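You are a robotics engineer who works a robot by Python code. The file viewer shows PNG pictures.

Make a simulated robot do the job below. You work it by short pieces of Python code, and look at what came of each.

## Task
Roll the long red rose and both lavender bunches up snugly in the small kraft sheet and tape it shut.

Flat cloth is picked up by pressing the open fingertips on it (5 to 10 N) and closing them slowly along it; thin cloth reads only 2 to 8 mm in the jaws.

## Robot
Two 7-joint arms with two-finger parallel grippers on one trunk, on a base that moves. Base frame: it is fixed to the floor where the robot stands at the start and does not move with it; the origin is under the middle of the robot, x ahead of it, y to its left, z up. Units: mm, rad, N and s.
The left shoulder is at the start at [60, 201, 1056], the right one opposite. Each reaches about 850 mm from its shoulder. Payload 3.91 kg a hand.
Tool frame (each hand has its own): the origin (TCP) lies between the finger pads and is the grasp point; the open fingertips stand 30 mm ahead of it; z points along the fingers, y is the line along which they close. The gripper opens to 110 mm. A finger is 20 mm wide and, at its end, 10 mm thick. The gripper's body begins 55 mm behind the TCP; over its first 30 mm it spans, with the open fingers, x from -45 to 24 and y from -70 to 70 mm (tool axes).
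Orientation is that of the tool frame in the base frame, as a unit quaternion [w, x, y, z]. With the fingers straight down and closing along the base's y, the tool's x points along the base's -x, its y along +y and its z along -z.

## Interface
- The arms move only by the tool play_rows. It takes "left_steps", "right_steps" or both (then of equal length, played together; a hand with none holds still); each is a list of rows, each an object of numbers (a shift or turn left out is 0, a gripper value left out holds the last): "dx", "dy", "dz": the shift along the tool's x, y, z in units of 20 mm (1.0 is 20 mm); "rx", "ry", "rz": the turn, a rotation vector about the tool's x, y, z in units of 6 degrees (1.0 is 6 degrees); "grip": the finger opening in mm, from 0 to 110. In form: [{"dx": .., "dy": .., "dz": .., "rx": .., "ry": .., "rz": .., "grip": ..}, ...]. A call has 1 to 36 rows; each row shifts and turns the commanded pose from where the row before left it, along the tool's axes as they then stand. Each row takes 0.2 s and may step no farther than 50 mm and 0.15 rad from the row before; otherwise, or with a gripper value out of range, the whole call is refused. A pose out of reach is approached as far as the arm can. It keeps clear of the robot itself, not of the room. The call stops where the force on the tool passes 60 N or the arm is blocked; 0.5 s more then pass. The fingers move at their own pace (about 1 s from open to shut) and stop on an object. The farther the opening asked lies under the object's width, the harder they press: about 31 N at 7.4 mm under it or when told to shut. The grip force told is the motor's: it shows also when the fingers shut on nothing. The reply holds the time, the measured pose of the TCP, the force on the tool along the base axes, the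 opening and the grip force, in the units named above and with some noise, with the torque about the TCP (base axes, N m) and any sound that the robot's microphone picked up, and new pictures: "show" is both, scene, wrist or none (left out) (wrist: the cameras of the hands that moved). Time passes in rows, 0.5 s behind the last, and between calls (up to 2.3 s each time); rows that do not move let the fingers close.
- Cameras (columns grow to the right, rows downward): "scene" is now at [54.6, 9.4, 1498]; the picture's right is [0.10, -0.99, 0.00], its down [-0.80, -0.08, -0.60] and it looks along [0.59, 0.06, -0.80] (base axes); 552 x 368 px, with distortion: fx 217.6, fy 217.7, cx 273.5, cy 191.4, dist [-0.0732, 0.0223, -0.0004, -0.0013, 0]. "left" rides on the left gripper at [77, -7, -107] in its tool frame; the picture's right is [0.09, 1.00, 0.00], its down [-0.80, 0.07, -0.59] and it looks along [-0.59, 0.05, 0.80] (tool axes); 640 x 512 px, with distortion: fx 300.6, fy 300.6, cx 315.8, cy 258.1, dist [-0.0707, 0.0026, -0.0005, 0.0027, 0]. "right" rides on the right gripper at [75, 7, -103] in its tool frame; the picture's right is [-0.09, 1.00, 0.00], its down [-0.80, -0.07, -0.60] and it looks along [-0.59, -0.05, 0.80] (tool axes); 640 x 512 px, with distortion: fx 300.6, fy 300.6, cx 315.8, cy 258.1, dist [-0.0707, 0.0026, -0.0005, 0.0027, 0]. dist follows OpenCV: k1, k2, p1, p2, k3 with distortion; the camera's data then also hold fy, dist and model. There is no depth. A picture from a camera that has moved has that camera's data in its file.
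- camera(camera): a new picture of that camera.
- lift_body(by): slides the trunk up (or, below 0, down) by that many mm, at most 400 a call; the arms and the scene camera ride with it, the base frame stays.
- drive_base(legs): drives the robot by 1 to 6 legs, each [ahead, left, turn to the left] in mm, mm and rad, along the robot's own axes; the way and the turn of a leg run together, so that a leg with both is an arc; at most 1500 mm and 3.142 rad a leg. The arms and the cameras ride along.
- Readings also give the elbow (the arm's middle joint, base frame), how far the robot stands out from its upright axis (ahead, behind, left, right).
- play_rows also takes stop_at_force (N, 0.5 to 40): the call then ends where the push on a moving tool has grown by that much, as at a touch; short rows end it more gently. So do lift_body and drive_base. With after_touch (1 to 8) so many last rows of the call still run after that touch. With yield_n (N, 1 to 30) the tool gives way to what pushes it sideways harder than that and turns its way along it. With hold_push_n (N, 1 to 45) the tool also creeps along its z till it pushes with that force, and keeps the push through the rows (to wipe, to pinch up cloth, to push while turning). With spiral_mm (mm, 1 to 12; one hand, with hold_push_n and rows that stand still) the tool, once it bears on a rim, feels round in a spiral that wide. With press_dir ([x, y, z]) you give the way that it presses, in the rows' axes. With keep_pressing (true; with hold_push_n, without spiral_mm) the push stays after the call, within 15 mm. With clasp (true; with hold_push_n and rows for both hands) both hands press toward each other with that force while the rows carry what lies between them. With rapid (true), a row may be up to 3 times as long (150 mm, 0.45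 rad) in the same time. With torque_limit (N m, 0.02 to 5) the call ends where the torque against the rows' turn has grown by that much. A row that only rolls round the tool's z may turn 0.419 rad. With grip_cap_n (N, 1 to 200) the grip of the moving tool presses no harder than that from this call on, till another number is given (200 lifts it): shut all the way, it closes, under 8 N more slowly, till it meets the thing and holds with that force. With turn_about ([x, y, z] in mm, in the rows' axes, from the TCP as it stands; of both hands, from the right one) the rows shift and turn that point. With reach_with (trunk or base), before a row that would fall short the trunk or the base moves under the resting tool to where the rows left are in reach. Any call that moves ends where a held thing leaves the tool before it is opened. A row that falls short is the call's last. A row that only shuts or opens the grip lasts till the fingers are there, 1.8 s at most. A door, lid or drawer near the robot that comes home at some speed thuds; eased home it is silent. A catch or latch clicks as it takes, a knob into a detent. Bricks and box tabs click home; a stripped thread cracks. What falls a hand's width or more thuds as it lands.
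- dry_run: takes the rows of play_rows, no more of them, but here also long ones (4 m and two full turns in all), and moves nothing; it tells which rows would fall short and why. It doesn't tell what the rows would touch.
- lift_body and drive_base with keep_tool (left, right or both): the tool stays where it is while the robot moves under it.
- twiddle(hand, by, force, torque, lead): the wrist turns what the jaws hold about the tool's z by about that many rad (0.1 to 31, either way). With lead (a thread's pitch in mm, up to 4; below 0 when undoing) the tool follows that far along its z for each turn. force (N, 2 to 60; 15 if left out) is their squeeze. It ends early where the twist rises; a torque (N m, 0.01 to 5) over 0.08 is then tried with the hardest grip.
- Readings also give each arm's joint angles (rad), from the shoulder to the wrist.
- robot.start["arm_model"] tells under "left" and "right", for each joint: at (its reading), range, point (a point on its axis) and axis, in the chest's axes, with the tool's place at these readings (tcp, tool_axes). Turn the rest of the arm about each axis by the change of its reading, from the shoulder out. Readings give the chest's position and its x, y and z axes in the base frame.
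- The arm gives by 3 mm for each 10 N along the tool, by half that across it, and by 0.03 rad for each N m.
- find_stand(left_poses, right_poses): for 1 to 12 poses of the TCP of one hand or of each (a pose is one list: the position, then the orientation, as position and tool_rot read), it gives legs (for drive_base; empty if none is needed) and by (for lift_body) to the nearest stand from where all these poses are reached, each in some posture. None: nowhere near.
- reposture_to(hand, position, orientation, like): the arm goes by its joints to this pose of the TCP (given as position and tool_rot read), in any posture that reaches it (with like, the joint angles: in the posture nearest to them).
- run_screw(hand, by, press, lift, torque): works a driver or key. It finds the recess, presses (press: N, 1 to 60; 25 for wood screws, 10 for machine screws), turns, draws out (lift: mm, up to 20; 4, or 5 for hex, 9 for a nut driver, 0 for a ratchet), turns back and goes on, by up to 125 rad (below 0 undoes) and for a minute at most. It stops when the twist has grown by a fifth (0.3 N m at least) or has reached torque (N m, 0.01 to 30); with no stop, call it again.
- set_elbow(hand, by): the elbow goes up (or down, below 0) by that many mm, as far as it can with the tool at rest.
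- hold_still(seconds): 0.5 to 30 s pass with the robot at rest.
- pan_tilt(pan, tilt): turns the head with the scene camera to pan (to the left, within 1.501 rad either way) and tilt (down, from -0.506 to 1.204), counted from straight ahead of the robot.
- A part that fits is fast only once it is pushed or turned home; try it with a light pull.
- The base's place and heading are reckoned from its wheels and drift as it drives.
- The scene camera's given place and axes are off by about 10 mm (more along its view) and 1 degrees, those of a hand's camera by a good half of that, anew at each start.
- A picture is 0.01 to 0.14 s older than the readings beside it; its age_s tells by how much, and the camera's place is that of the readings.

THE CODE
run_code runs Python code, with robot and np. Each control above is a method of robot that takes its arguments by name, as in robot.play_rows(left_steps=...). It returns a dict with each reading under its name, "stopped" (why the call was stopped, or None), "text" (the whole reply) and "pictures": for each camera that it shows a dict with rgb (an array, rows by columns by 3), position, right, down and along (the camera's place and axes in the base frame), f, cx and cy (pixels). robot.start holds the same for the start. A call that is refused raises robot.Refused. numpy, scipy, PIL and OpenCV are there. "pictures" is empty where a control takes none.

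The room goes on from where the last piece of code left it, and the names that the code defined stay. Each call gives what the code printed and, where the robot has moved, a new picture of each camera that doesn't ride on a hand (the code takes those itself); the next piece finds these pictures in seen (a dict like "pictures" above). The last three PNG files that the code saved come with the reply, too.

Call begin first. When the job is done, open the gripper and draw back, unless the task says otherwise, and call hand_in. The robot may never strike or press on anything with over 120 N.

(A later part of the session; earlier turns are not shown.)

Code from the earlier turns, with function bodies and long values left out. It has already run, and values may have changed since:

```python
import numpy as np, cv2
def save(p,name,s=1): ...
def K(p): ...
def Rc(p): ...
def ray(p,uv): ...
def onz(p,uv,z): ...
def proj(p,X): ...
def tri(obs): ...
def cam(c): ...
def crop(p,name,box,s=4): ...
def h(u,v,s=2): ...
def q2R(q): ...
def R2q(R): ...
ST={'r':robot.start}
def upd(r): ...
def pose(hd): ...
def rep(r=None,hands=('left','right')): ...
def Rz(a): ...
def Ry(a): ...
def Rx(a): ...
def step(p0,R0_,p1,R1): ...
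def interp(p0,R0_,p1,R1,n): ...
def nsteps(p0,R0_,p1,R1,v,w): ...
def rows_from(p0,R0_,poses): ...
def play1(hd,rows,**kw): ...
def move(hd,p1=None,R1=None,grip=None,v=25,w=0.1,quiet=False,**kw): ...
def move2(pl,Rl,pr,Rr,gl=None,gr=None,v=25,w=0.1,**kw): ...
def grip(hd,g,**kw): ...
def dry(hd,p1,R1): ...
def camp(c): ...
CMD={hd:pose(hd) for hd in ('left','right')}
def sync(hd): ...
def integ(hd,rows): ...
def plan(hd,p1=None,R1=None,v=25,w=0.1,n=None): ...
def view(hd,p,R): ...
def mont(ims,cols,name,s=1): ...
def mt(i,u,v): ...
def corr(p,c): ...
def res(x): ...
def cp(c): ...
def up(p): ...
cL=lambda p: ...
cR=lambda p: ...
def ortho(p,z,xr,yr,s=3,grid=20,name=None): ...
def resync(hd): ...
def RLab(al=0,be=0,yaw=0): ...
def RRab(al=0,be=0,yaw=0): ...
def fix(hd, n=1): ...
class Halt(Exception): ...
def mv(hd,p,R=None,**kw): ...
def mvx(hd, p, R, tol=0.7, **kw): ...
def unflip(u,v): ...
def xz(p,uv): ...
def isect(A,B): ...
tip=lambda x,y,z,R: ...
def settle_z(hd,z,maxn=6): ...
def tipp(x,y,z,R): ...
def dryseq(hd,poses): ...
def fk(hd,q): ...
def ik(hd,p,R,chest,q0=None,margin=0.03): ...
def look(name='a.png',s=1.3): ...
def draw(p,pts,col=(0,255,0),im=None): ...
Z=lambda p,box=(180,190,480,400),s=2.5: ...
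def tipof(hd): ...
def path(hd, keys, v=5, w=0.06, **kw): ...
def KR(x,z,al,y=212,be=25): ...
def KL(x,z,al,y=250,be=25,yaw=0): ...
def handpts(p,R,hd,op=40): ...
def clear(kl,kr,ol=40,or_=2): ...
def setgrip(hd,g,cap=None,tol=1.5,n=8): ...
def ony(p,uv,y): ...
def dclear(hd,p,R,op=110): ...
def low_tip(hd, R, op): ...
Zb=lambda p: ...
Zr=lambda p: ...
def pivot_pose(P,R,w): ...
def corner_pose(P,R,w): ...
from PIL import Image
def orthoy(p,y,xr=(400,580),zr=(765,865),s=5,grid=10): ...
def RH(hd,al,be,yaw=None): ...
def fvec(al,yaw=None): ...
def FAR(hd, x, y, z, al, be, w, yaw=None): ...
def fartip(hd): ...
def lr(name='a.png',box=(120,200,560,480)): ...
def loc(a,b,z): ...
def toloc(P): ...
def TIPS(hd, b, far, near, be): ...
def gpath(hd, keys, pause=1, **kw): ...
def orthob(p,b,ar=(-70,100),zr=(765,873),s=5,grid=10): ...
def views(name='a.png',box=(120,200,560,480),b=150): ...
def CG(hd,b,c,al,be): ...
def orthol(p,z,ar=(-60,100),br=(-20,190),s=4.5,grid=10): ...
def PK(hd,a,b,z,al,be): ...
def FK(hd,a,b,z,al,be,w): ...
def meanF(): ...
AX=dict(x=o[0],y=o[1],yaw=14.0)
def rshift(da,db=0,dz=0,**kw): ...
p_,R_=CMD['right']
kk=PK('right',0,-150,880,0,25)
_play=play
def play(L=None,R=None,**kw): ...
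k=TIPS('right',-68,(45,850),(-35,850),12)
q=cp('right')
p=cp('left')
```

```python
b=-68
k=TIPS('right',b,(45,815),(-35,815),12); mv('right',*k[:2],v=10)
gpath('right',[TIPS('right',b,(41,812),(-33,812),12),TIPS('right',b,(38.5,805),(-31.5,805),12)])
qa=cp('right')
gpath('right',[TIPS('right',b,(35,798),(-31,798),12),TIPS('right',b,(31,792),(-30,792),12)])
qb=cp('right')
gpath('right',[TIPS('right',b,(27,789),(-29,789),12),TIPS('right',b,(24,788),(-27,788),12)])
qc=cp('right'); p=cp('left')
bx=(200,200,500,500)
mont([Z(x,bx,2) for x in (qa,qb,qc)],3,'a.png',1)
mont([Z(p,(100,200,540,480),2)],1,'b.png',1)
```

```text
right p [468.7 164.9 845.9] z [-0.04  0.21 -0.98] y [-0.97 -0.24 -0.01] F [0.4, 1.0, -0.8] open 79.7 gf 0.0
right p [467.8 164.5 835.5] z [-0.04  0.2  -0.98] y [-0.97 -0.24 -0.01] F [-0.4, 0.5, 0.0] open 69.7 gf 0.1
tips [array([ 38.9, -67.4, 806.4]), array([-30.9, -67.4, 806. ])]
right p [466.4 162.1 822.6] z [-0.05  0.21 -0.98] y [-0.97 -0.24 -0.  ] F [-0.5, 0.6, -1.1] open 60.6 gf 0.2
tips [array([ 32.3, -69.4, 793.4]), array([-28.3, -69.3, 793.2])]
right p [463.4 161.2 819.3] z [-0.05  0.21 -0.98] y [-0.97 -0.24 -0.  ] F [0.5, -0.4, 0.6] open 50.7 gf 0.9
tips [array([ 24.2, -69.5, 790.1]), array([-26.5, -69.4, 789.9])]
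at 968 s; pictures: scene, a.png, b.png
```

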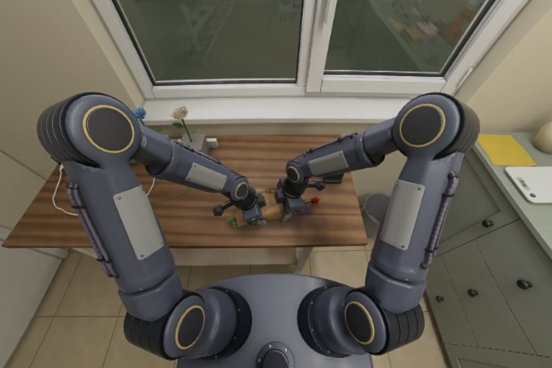

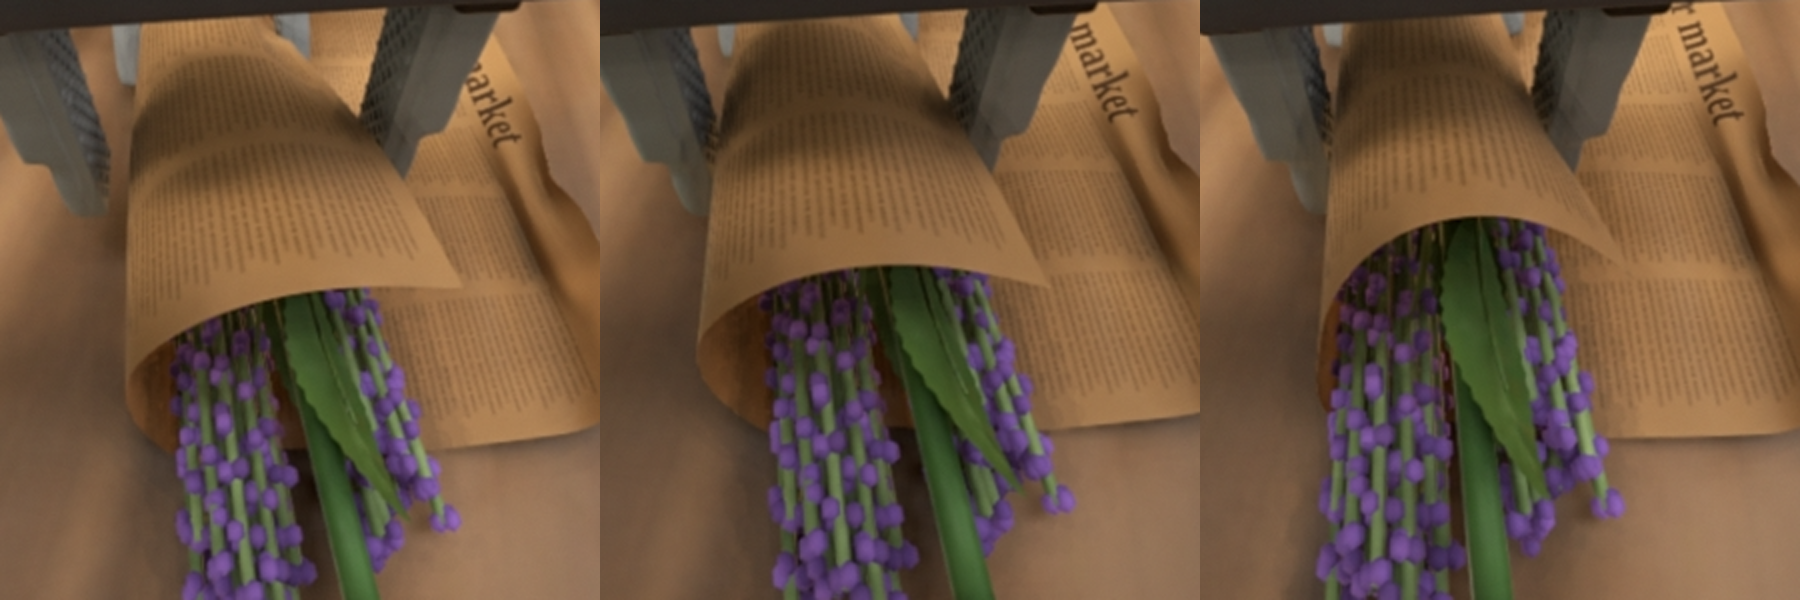

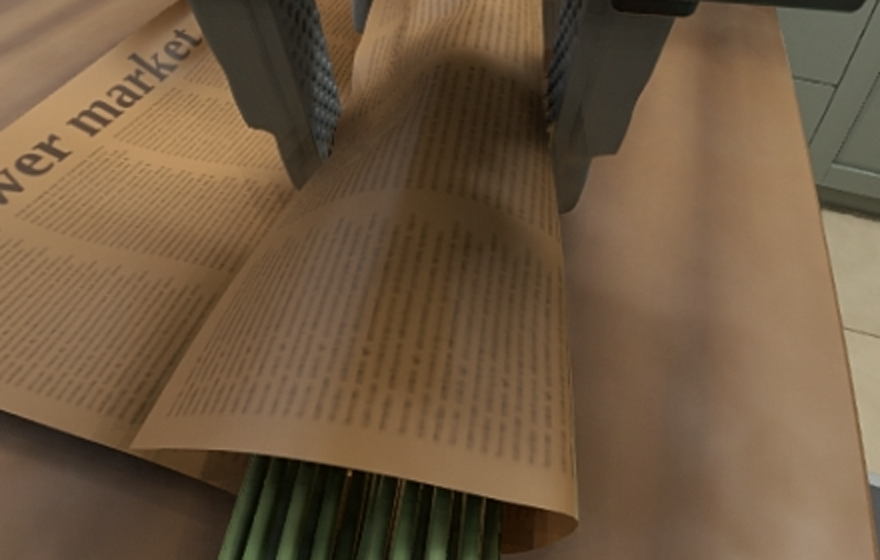

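```python
q=cp('right'); p=cp('left')
mont([orthol(p,785,ar=(-50,130),br=(-40,130),s=4.5),orthol(q,785,ar=(-50,130),br=(-190,-20),s=4.5)],2,'a.png',1)
mont([up(p),up(q)],2,'b.png',1.4)
print(toloc(q['position']),toloc(p['position']))
```

```text
[  -6.1 -184.9  919. ] [-11.3 117.9 895.6]
at 968 s; pictures: a.png, b.png
```

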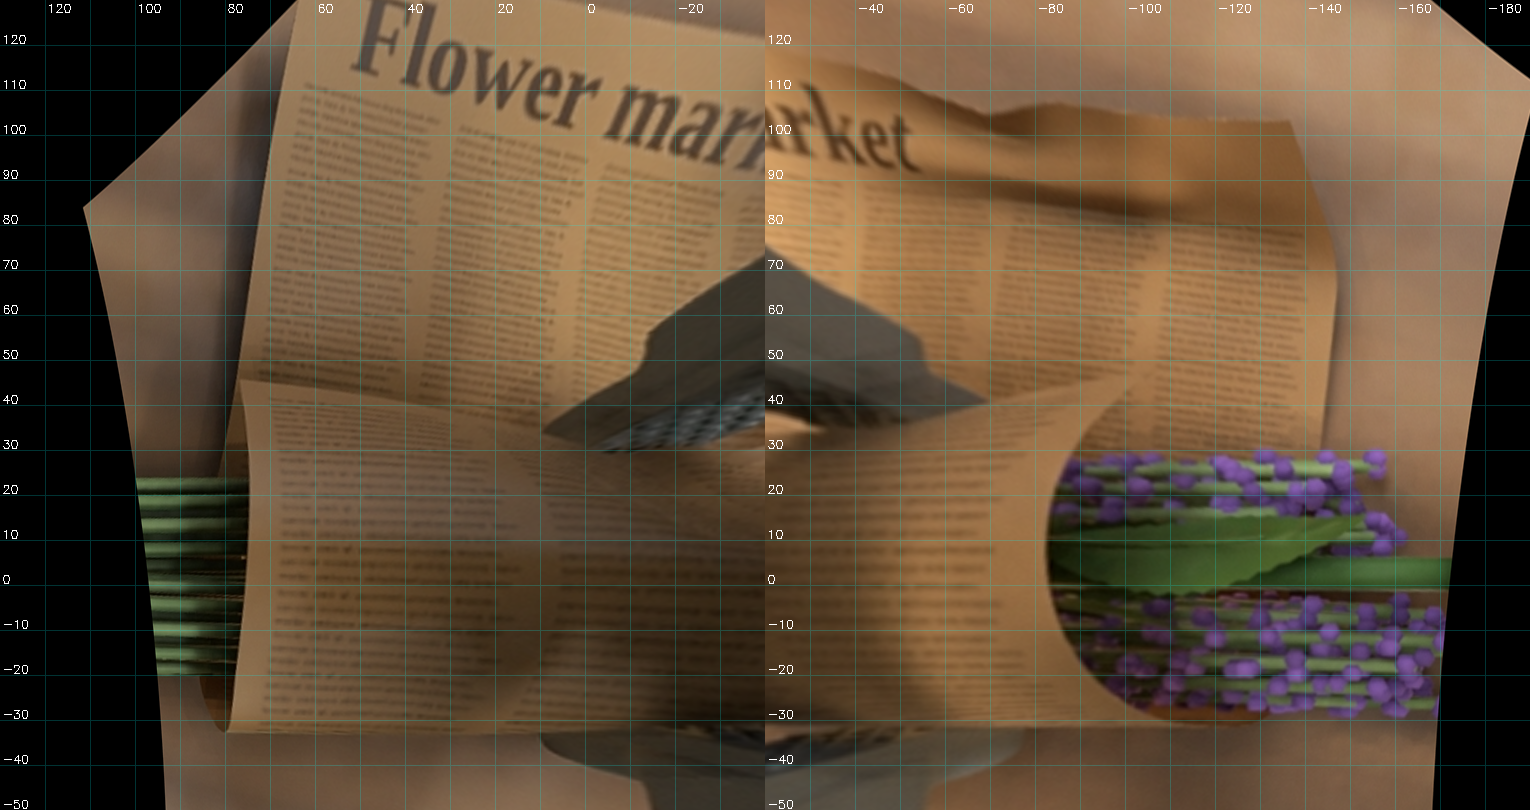

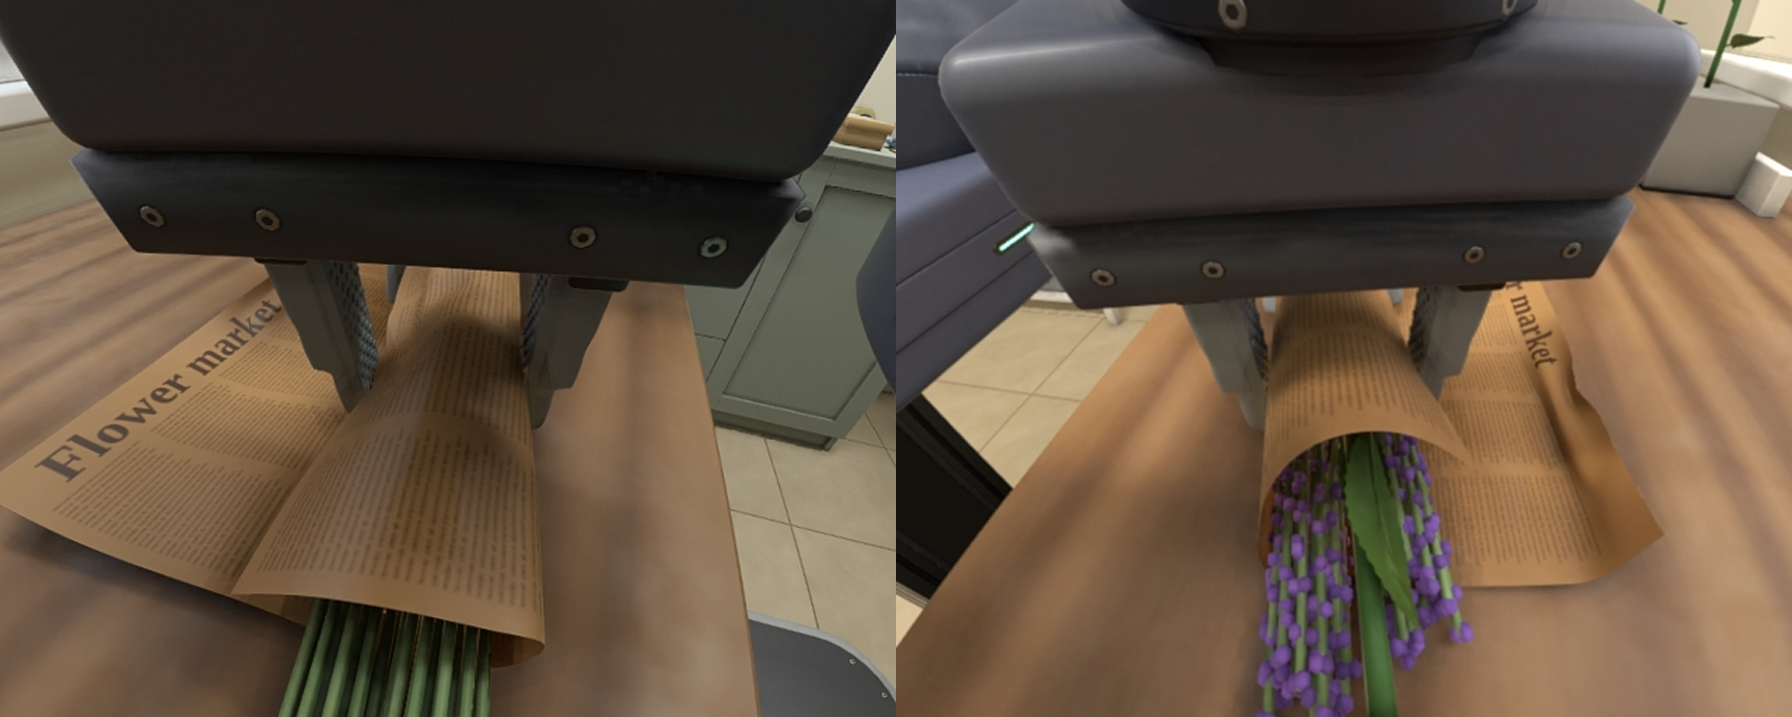

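```python
b=-68
q0=cp('right')
gpath('right',[TIPS('right',b,(24,789),(-33,791),12),TIPS('right',b,(24,789),(-31,803),12)])
gpath('right',[TIPS('right',b,(23.5,789),(-23,803),12)],pause=3,grip_cap_n=5)
qa=cp('right')
path('right',[TIPS('right',b,(24,787),(-24,795),12)[:2],TIPS('right',b,(24,785),(-24.5,785),12)[:2]],v=3,w=0.05)
print([toloc(t) for t in fartip('right')])
q=cp('right'); p=cp('left')
bx=(230,200,530,500)
mont([Z(x,bx,2) for x in (q0,qa,q)],3,'b.png',1)
mont([orthol(p,785,ar=(-50,130),br=(-40,130),s=4.5),orthol(q,785,ar=(-50,130),br=(-190,-20),s=4.5)],2,'a.png',1)
```

```text
right p [468.5 163.3 825.9] z [-0.28  0.15 -0.95] y [-0.94 -0.23  0.24] F [0.3, 1.3, 0.4] open 56.7 gf 0.3
tips [array([ 24.6, -68.7, 790.6]), array([-30.4, -68.7, 804.3])]
right p [472.1 163.6 826.2] z [-0.32  0.14 -0.94] y [-0.93 -0.23  0.28] F [-0.6, -0.2, 0.6] open 46.9 gf 0.6
tips [array([ 22. , -69.5, 791.4]), array([-23. , -69.3, 804.7])]
right p [464.8 162.  814.3] z [-0.05  0.2  -0.98] y [-0.97 -0.24  0.  ] F [0.1, -0.3, 0.8] open 49.0 gf 1.0
[array([ 24.7, -69.2, 784.9]), array([-24.2, -69.2, 785. ])]
at 973 s; pictures: scene, b.png, a.png
```

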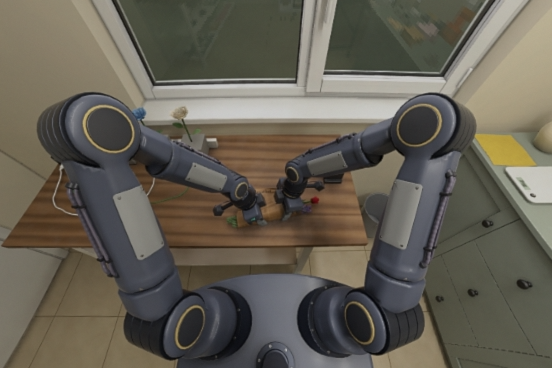

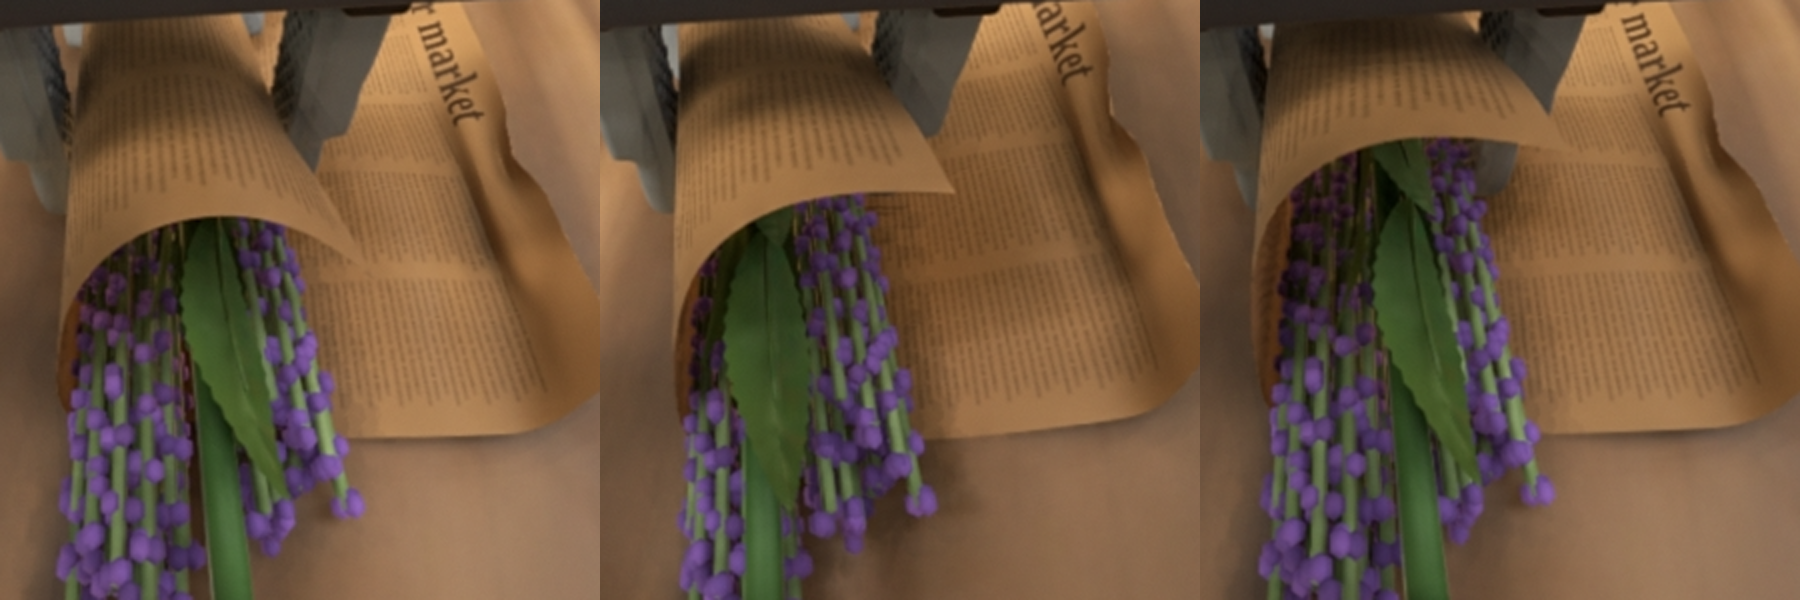

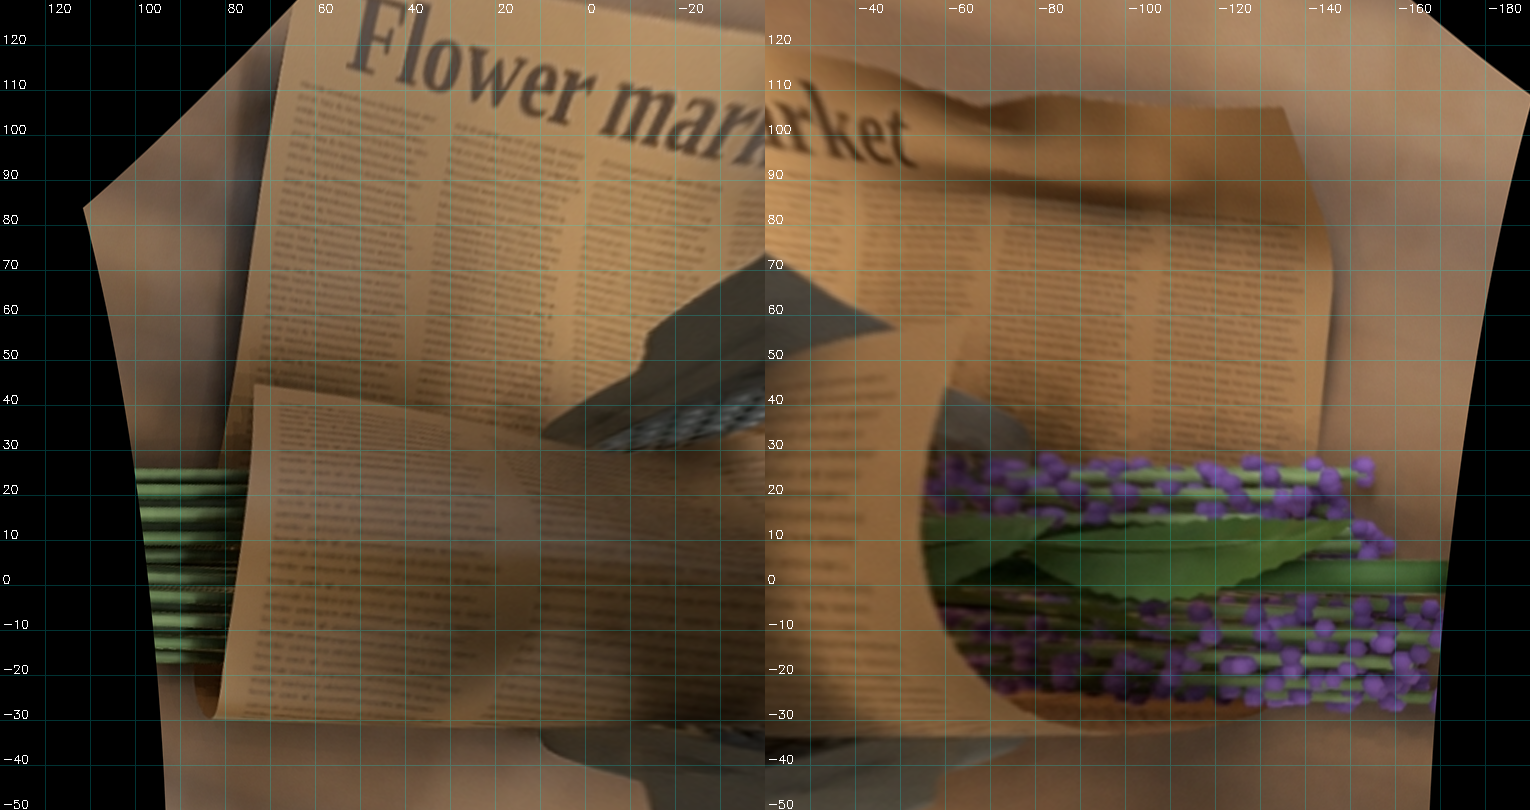

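```python
b=-70
gpath('right',[TIPS('right',b,(34,788),(-31,788),12),TIPS('right',b,(50,792),(-32,792),12)],grip_cap_n=200)
mv('right',*TIPS('right',b,(56,850),(-26,850),12)[:2],v=15) if False else None
mv('right',*TIPS('right',b,(52,852),(-30,852),12)[:2],v=15)
gpath('right',[TIPS('right',b,(27,852),(-37,852),12)])
q=cp('right'); p=cp('left')
mont([orthol(q,822,ar=(-50,90),br=(-160,20),s=4.5),orthol(p,812,ar=(-50,90),br=(-80,100),s=4.5)],2,'b.png',1)
mont([Z(p,(100,200,540,480),2),Z(q,(120,200,560,480),2)],2,'a.png',1)
```

```text
right p [474.  163.3 822.3] z [-0.04  0.2  -0.98] y [-0.97 -0.24 -0.01] F [0.2, -0.5, 0.2] open 82.0 gf 0.2
tips [array([ 50.7, -70.1, 793.2]), array([-31.3, -70.2, 792.7])]
right p [475.3 163.7 882.8] z [-0.04  0.2  -0.98] y [-0.97 -0.24 -0.01] F [1.1, 0.3, 0.1] open 82.0 gf 0.1
right p [459.5 159.7 882.2] z [-0.04  0.2  -0.98] y [-0.97 -0.24 -0.01] F [0.2, 0.0, 0.2] open 64.4 gf 0.0
tips [array([ 27. , -70.3, 853. ]), array([-37.4, -70.1, 852.6])]
at 978 s; pictures: scene, b.png, a.png
```

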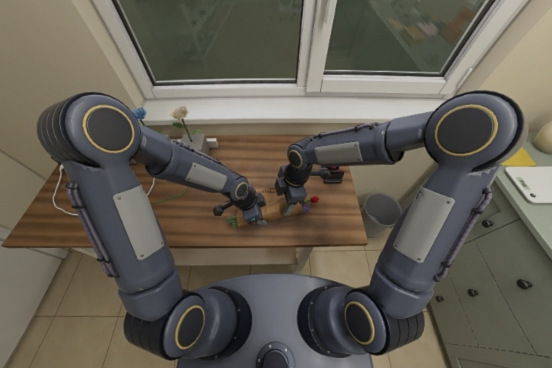

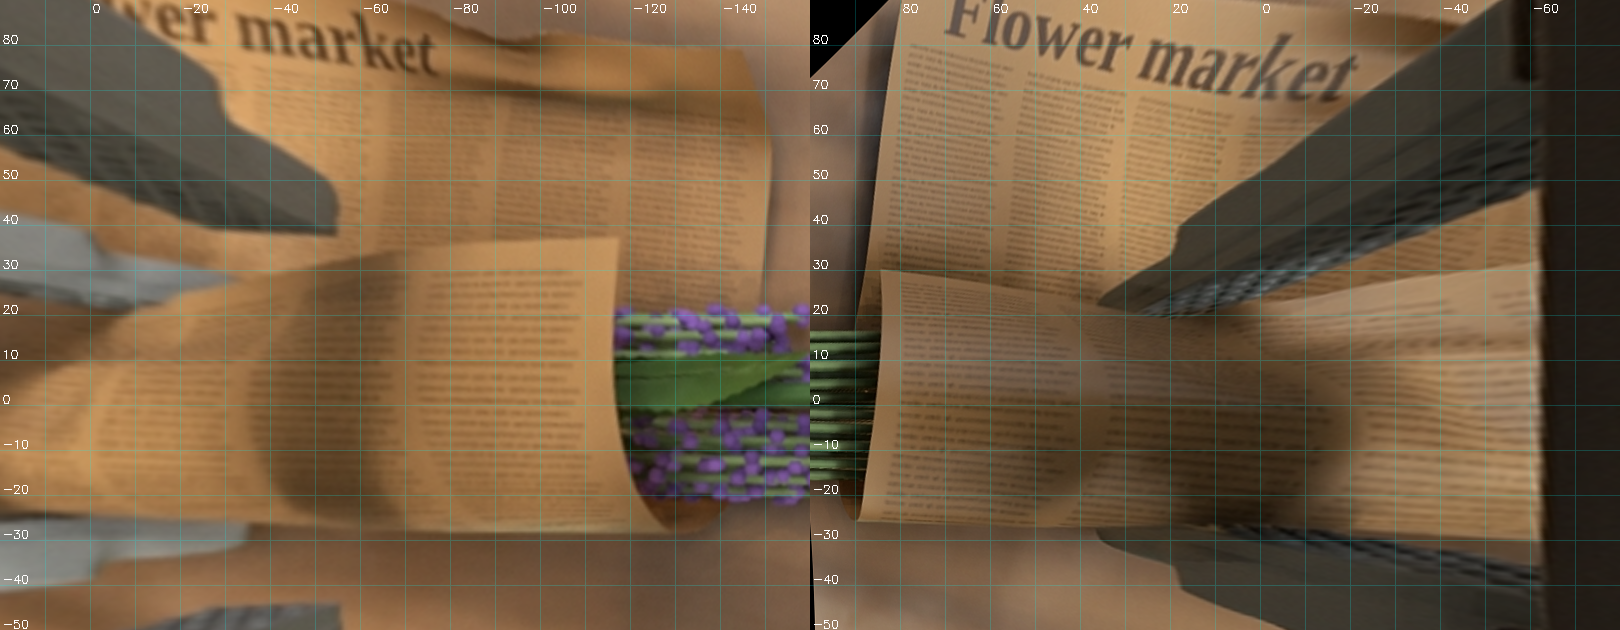

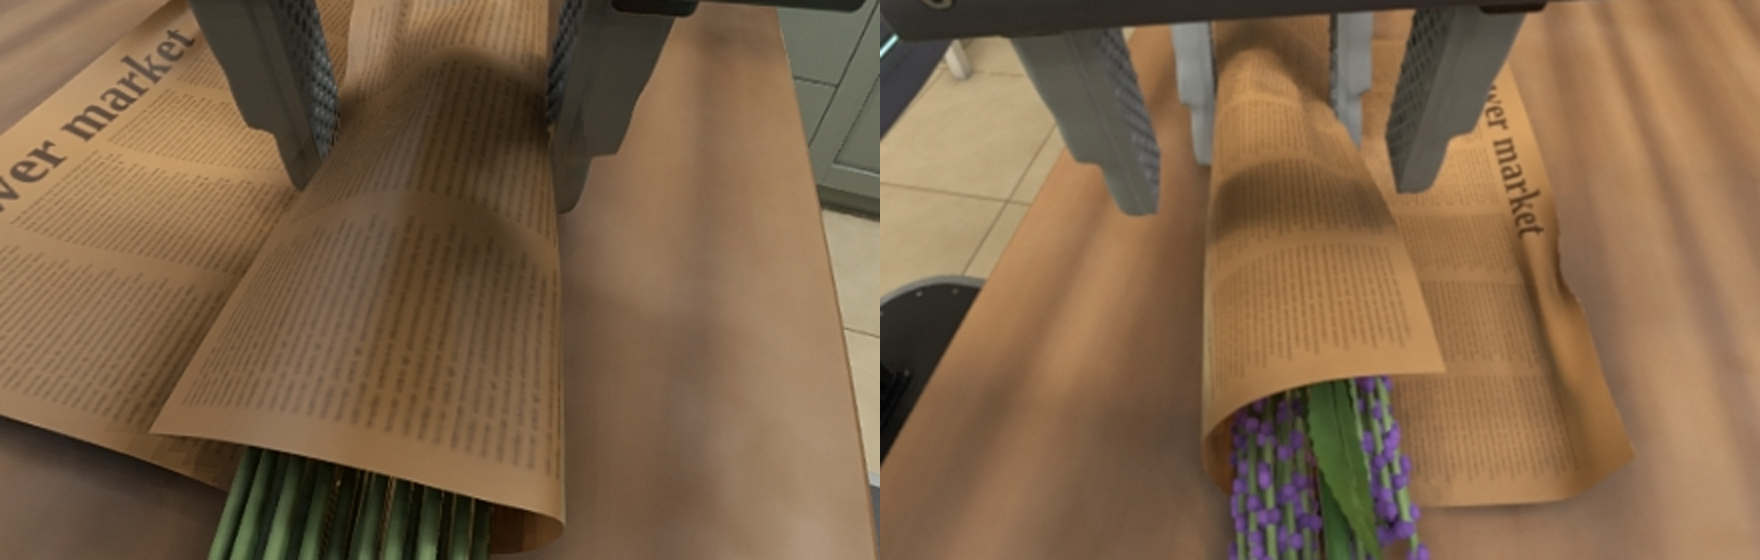

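```python
def F0(hd,b,a,z,be,w,al=0): return FK(hd,a,b,z,al,be,w)
mv('right',*F0('right',b,20,845,10,64),v=8)
path('right',[F0('right',b,a,z,10,64) for a,z in [(21,825),(22,812)]],v=4)
qa=cp('right')
path('right',[F0('right',b,a,z,10,64) for a,z in [(23,803),(25,796)]],v=3)
print([toloc(t) for t in fartip('right')])
q=cp('right'); p=cp('left')
bx=(230,200,530,500)
mont([Z(qa,bx,2),Z(q,bx,2),Z(p,(130,200,430,500),2)],3,'a.png',1)
```

```text
right p [452.1 160.  876.2] z [-0.04  0.17 -0.99] y [-0.97 -0.24 -0.  ] F [-0.9, 0.3, 0.2] open 64.4 gf 0.1
right p [456.  159.7 841.2] z [-0.04  0.17 -0.99] y [-0.97 -0.24 -0.  ] F [0.3, -0.3, -1.0] open 64.4 gf 0.0
right p [457.3 159.9 826.2] z [-0.04  0.17 -0.99] y [-0.97 -0.24 -0.  ] F [0.4, -0.2, 1.0] open 64.5 gf 0.4
[array([ 24.8, -70.6, 796.7]), array([-39.7, -70.5, 796.6])]
at 984 s; pictures: scene, a.png
```

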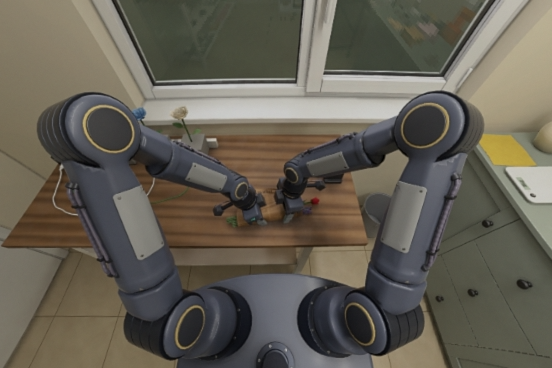

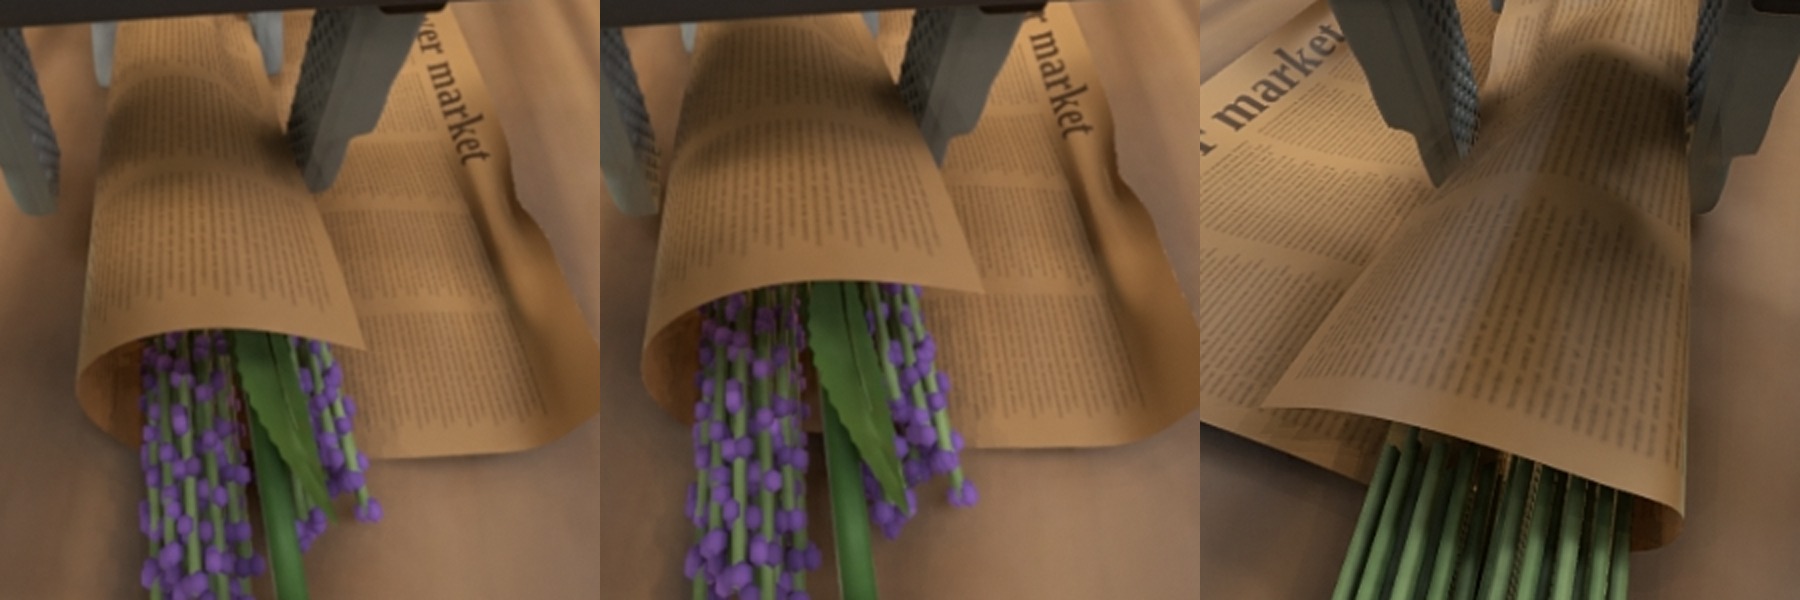

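```python
gpath('right',[TIPS('right',-70,(23.5,788),(-35,788),12)])
for al,be in ((-40,15),(-45,20),(-50,24)):
    k=FK('left',90,-48,793,al,be,20); k2=FK('left',125,-48,793,al,be,2); print(al,be,clear(k,CMD['right'],20,58)); dryseq('left',[FK('left',115,0,850,-30,20,20),k,k2])
gpath('left',[TIPS('left',0,(36,790),(-32,790),18),TIPS('left',0,(48,796),(-32,796),18)],grip_cap_n=200)
mv('left',*TIPS('left',10,(48,865),(-32,865),18)[:2],v=15)
p=cp('left'); q=cp('right')
mont([orthol(p,800,ar=(-50,130),br=(-90,110),s=4.2),orthol(q,800,ar=(-50,130),br=(-190,10),s=4.2)],2,'a.png',1)
print(toloc(p['position']),toloc(q['position']))
```

```text
right p [460.3 158.1 818.2] z [-0.05  0.2  -0.98] y [-0.97 -0.24 -0.  ] F [-0.3, 0.0, 0.5] open 58.0 gf 0.2
tips [array([ 24. , -71.9, 788.9]), array([-34. , -71.8, 788.8])]
-40 15 (7.2, 4.6, 5.9)
every row is in reach
-45 20 (18.3, 3.5, 5.9)
every row is in reach
-50 24 (30.0, 2.7, 5.9)
every row is in reach
left p [450.4 245.9 825.9] z [ 0.07 -0.3  -0.95] y [ 0.97  0.24 -0.  ] F [0.2, 0.0, 1.1] open 79.8 gf 0.1
tips [array([4.650e+01, 4.000e-01, 7.973e+02]), array([-3.330e+01,  4.000e-01,  7.974e+02])]
left p [448.5 256.9 893.7] z [ 0.07 -0.29 -0.95] y [0.97 0.24 0.  ] F [-0.9, -0.5, -0.7] open 79.8 gf 0.0
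[ -3.7 128.2 973.2] [ -11.3 -184.7  918.3]
at 987 s; pictures: scene, a.png
```

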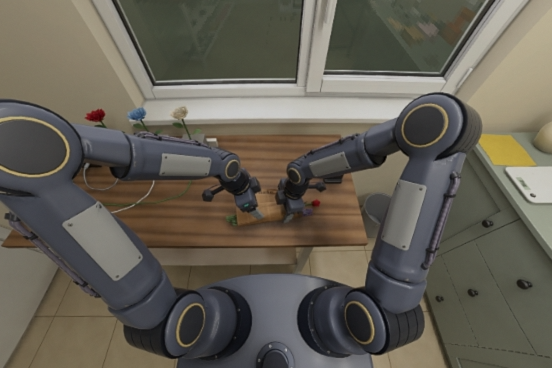

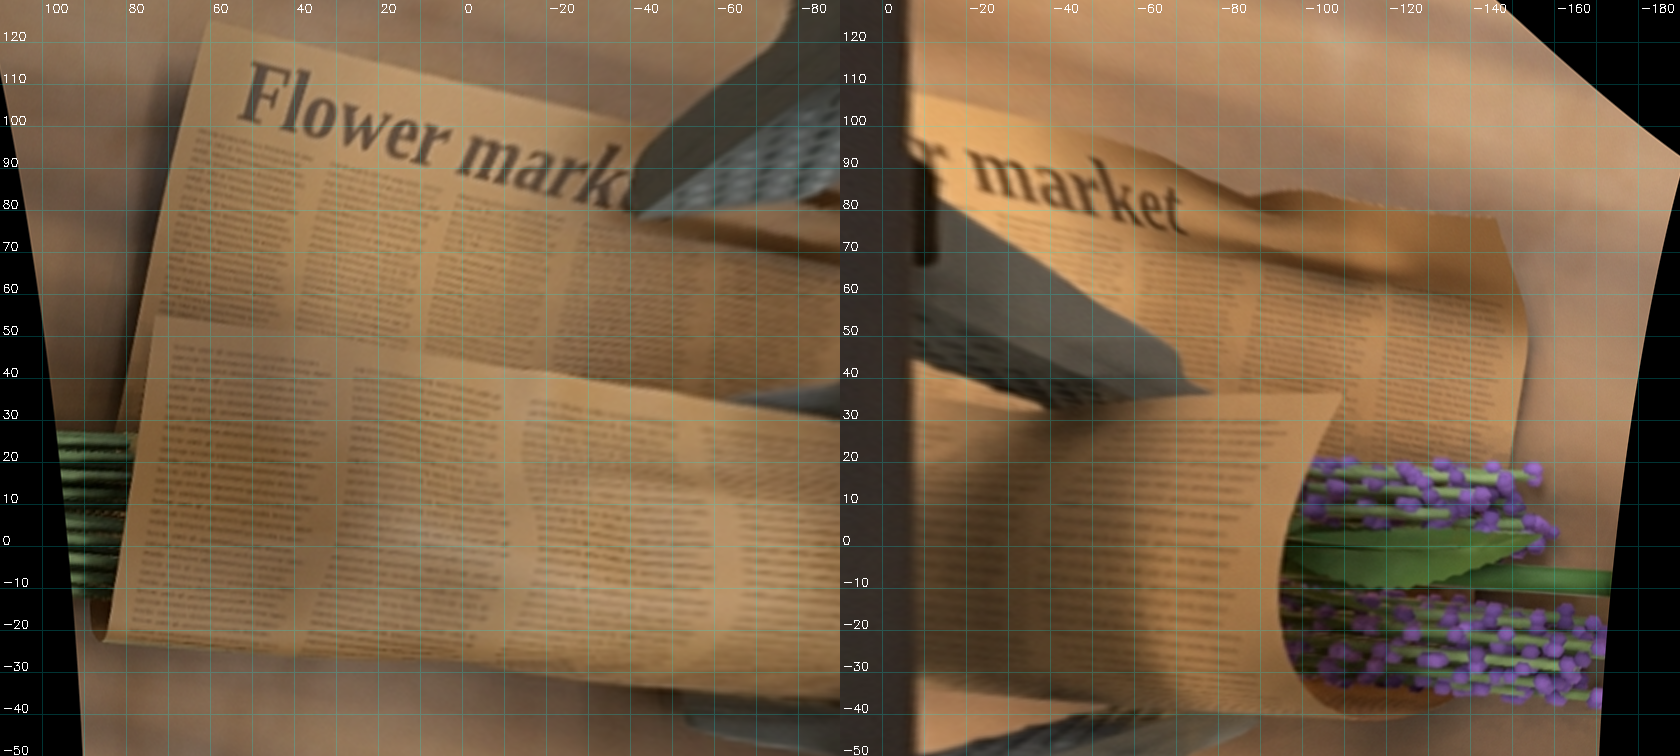

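```python
def FKy(hd,a,b,z,al,be,w,dy):
    P=loc(a,b,z); return FAR(hd,P[0],P[1],P[2],al,be,w,AX['yaw']+dy)
mv('left',*FKy('left',115,0,855,-30,20,20,-12),grip=20)
mvx('left',*FKy('left',115,-56,815,-45,20,20,-12),v=15)
print([toloc(t) for t in fartip('left')])
p=cp('left'); q=cp('right')
ims=[]
for z in (798,804):
    ims+= [orthol(p,z,ar=(50,130),br=(-140,60),s=4),orthol(q,z,ar=(50,130),br=(-140,60),s=4)]
mont(ims,2,'a.png',1)
mont([Z(p,(100,200,540,480),2),Z(q,(200,170,640,450),2)],2,'b.png',1)
```

```text
left p [563.2 273.9 885.7] z [-0.46 -0.36 -0.81] y [ 0.86  0.03 -0.5 ] F [-0.3, 1.0, -0.2] open 19.4 gf 0.0
left p [586.5 219.1 840. ] z [-0.65 -0.36 -0.67] y [ 0.71  0.03 -0.71] F [-0.7, -0.8, -0.1] open 19.4 gf 0.1
[array([117.3, -56.6, 813.2]), array([103.9, -53.8, 826.8])]
at 991 s; pictures: scene, a.png, b.png
```

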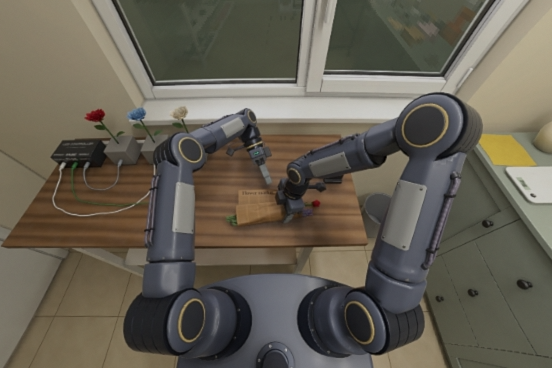

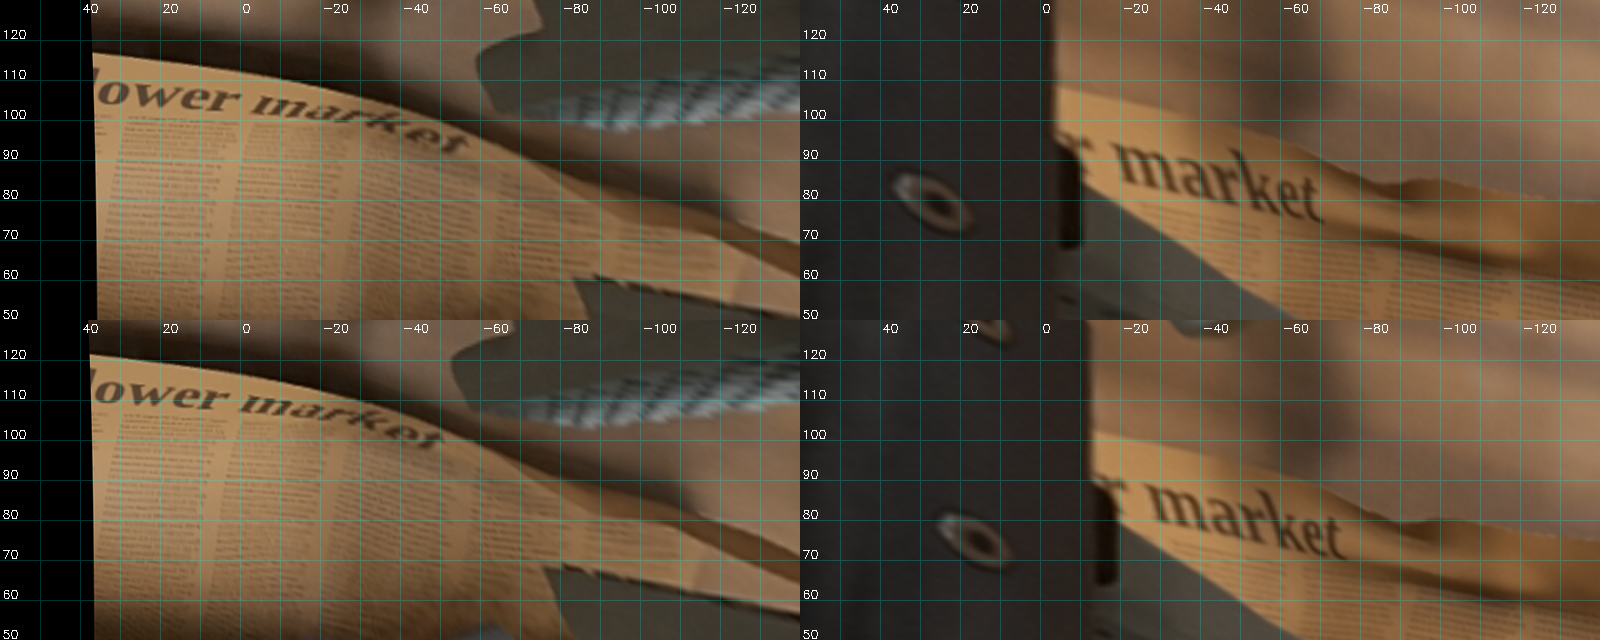

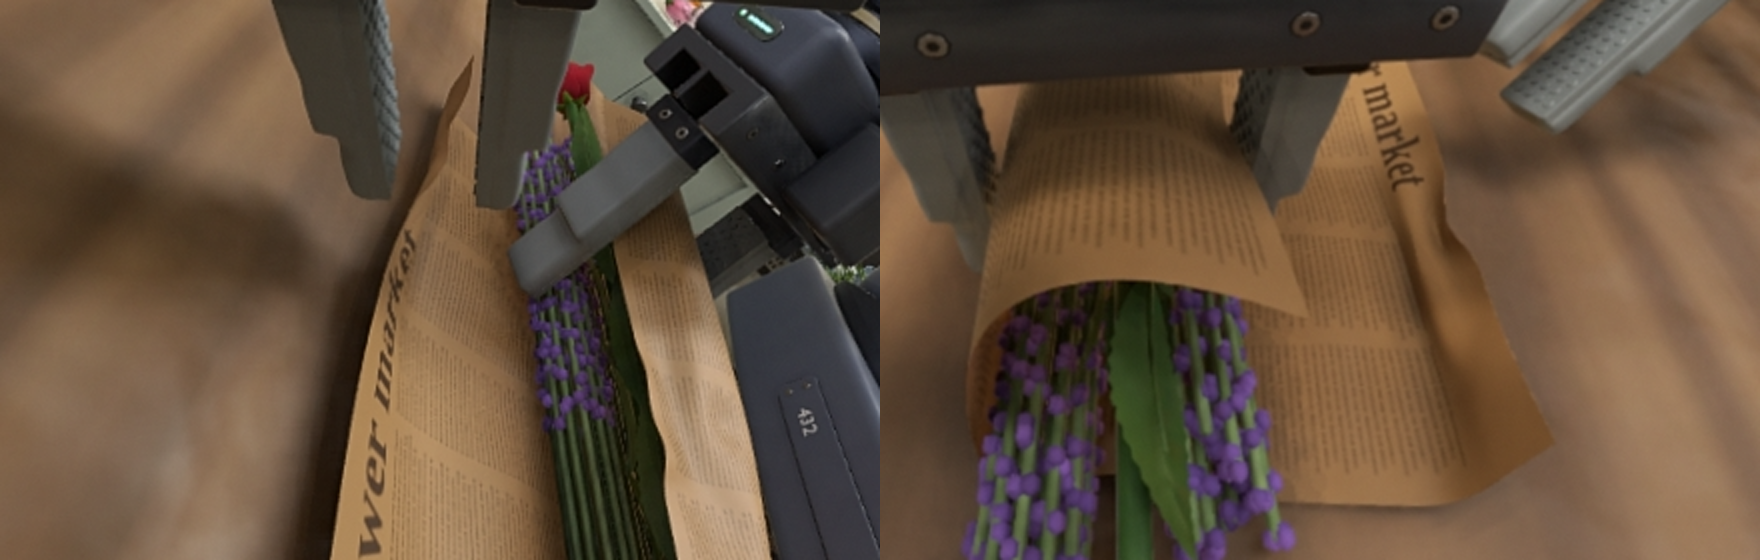

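```python
mvx('left',*FKy('left',102,-53,790.5,-45,20,20,-12),v=8)
mv('left',*FKy('left',87,-50,790.5,-45,20,20,-12),v=3)
print([toloc(t) for t in fartip('left')])
pa=cp('left')
gpath('left',[FKy('left',85.5,-50,791,-45,20,13,-12)+(13,),FKy('left',85,-50,791.5,-45,20,6,-12)+(6,)])
mv('left',*FKy('left',85,-50,791.5,-45,20,2,-12),quiet=True)
setgrip('left',0,cap=12,tol=0.1)
p=cp('left'); q=cp('right')
mont([Z(pa,(200,200,440,440),2.4),Z(p,(200,200,440,440),2.4),Z(q,(380,170,620,410),2.4)],3,'a.png',1)
```

```text
left p [571.9 219.4 817.2] z [-0.65 -0.36 -0.67] y [ 0.71  0.03 -0.71] F [1.0, -0.6, 0.9] open 19.4 gf 0.1
left p [556.7 217.9 817.2] z [-0.65 -0.36 -0.66] y [ 0.71  0.03 -0.71] F [-0.4, -0.2, -0.1] open 19.4 gf 0.0
[array([ 88. , -50.6, 790.4]), array([ 74.6, -47.7, 804.1])]
left p [560.  218.3 814.1] z [-0.65 -0.36 -0.66] y [ 0.71  0.02 -0.71] F [0.0, 0.5, -0.8] open 6.6 gf 0.0
tips [array([ 86.9, -50.1, 791.8]), array([ 82.3, -49.1, 796.5])]
left open 1.4 gf 12.7
at 998 s; pictures: scene, a.png
```

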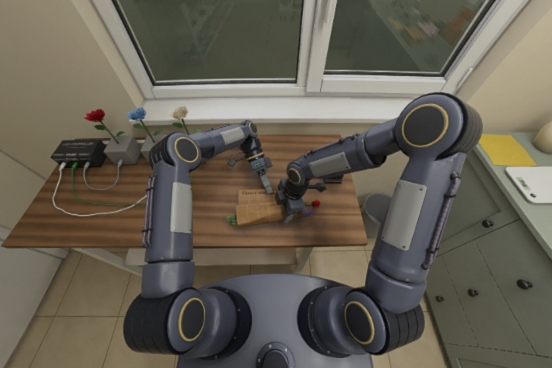

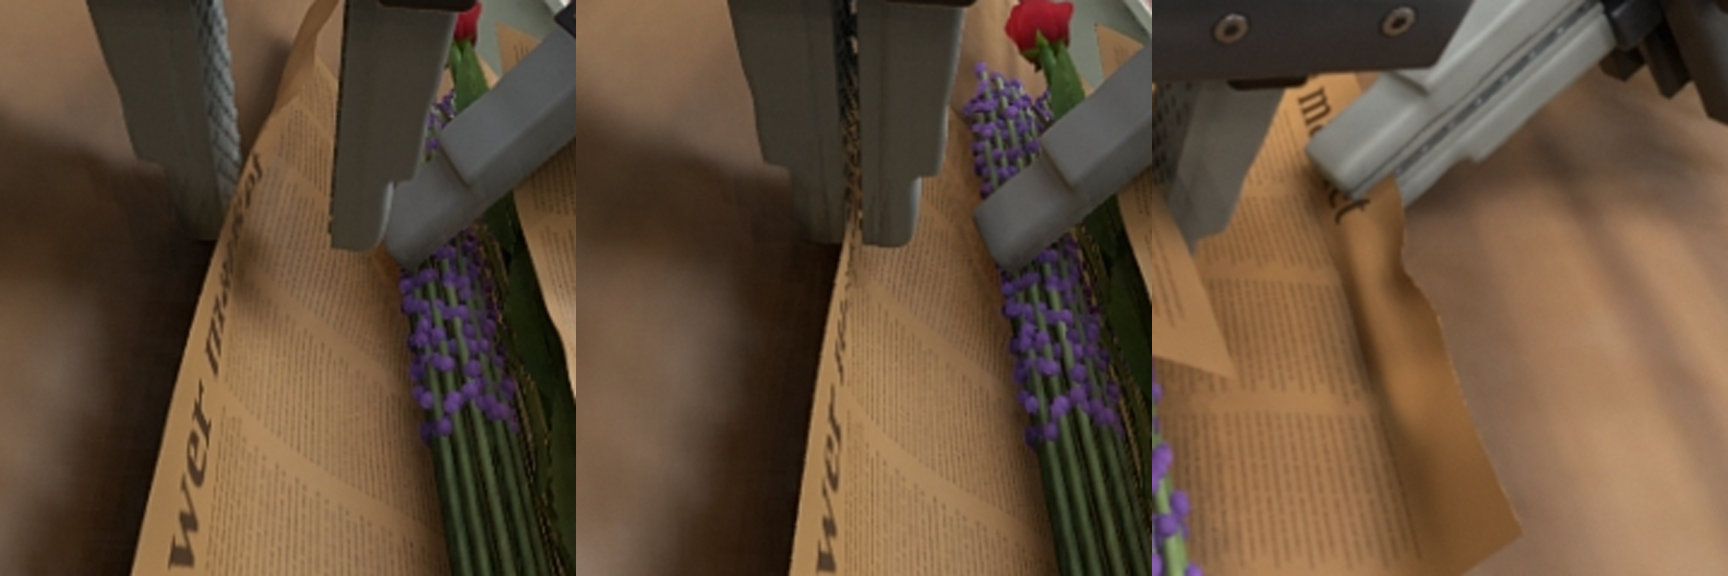

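```python
dryseq('left',[FKy('left',105,-48,791.5,-45,20,2,-8),FKy('left',122,-46,791.5,-45,20,2,-5)])
ims=[]
for a,b_,dy in ((95,-49,-10),(105,-48,-8)):
    mv('left',*FKy('left',a,b_,791.5,-45,20,2,dy),v=3)
    p=cp('left'); q=cp('right'); print(ST['r']['right_contact_force'])
    ims.append((Z(p,(280,180,600,500),1.7),Z(q,(220,180,540,500),1.7)))
mont([i[0] for i in ims]+[i[1] for i in ims],2,'a.png',1)
mont([orthol(p,795,ar=(-50,130),br=(-90,110),s=4.2),orthol(q,790,ar=(-50,130),br=(-190,10),s=4.2)],2,'b.png',1)
```

```text
every row is in reach
left p [569.9 222.  811.7] z [-0.64 -0.39 -0.67] y [ 0.71  0.05 -0.71] F [-0.6, 0.4, -0.3] open 1.4 gf 12.7
[0.8, 1.1, 0.0]
left p [579.1 225.5 810.9] z [-0.63 -0.41 -0.66] y [ 0.7   0.08 -0.71] F [-0.3, -0.4, -0.3] open 1.4 gf 13.1
[0.6, -0.3, 0.4]
at 1000 s; pictures: scene, a.png, b.png
```

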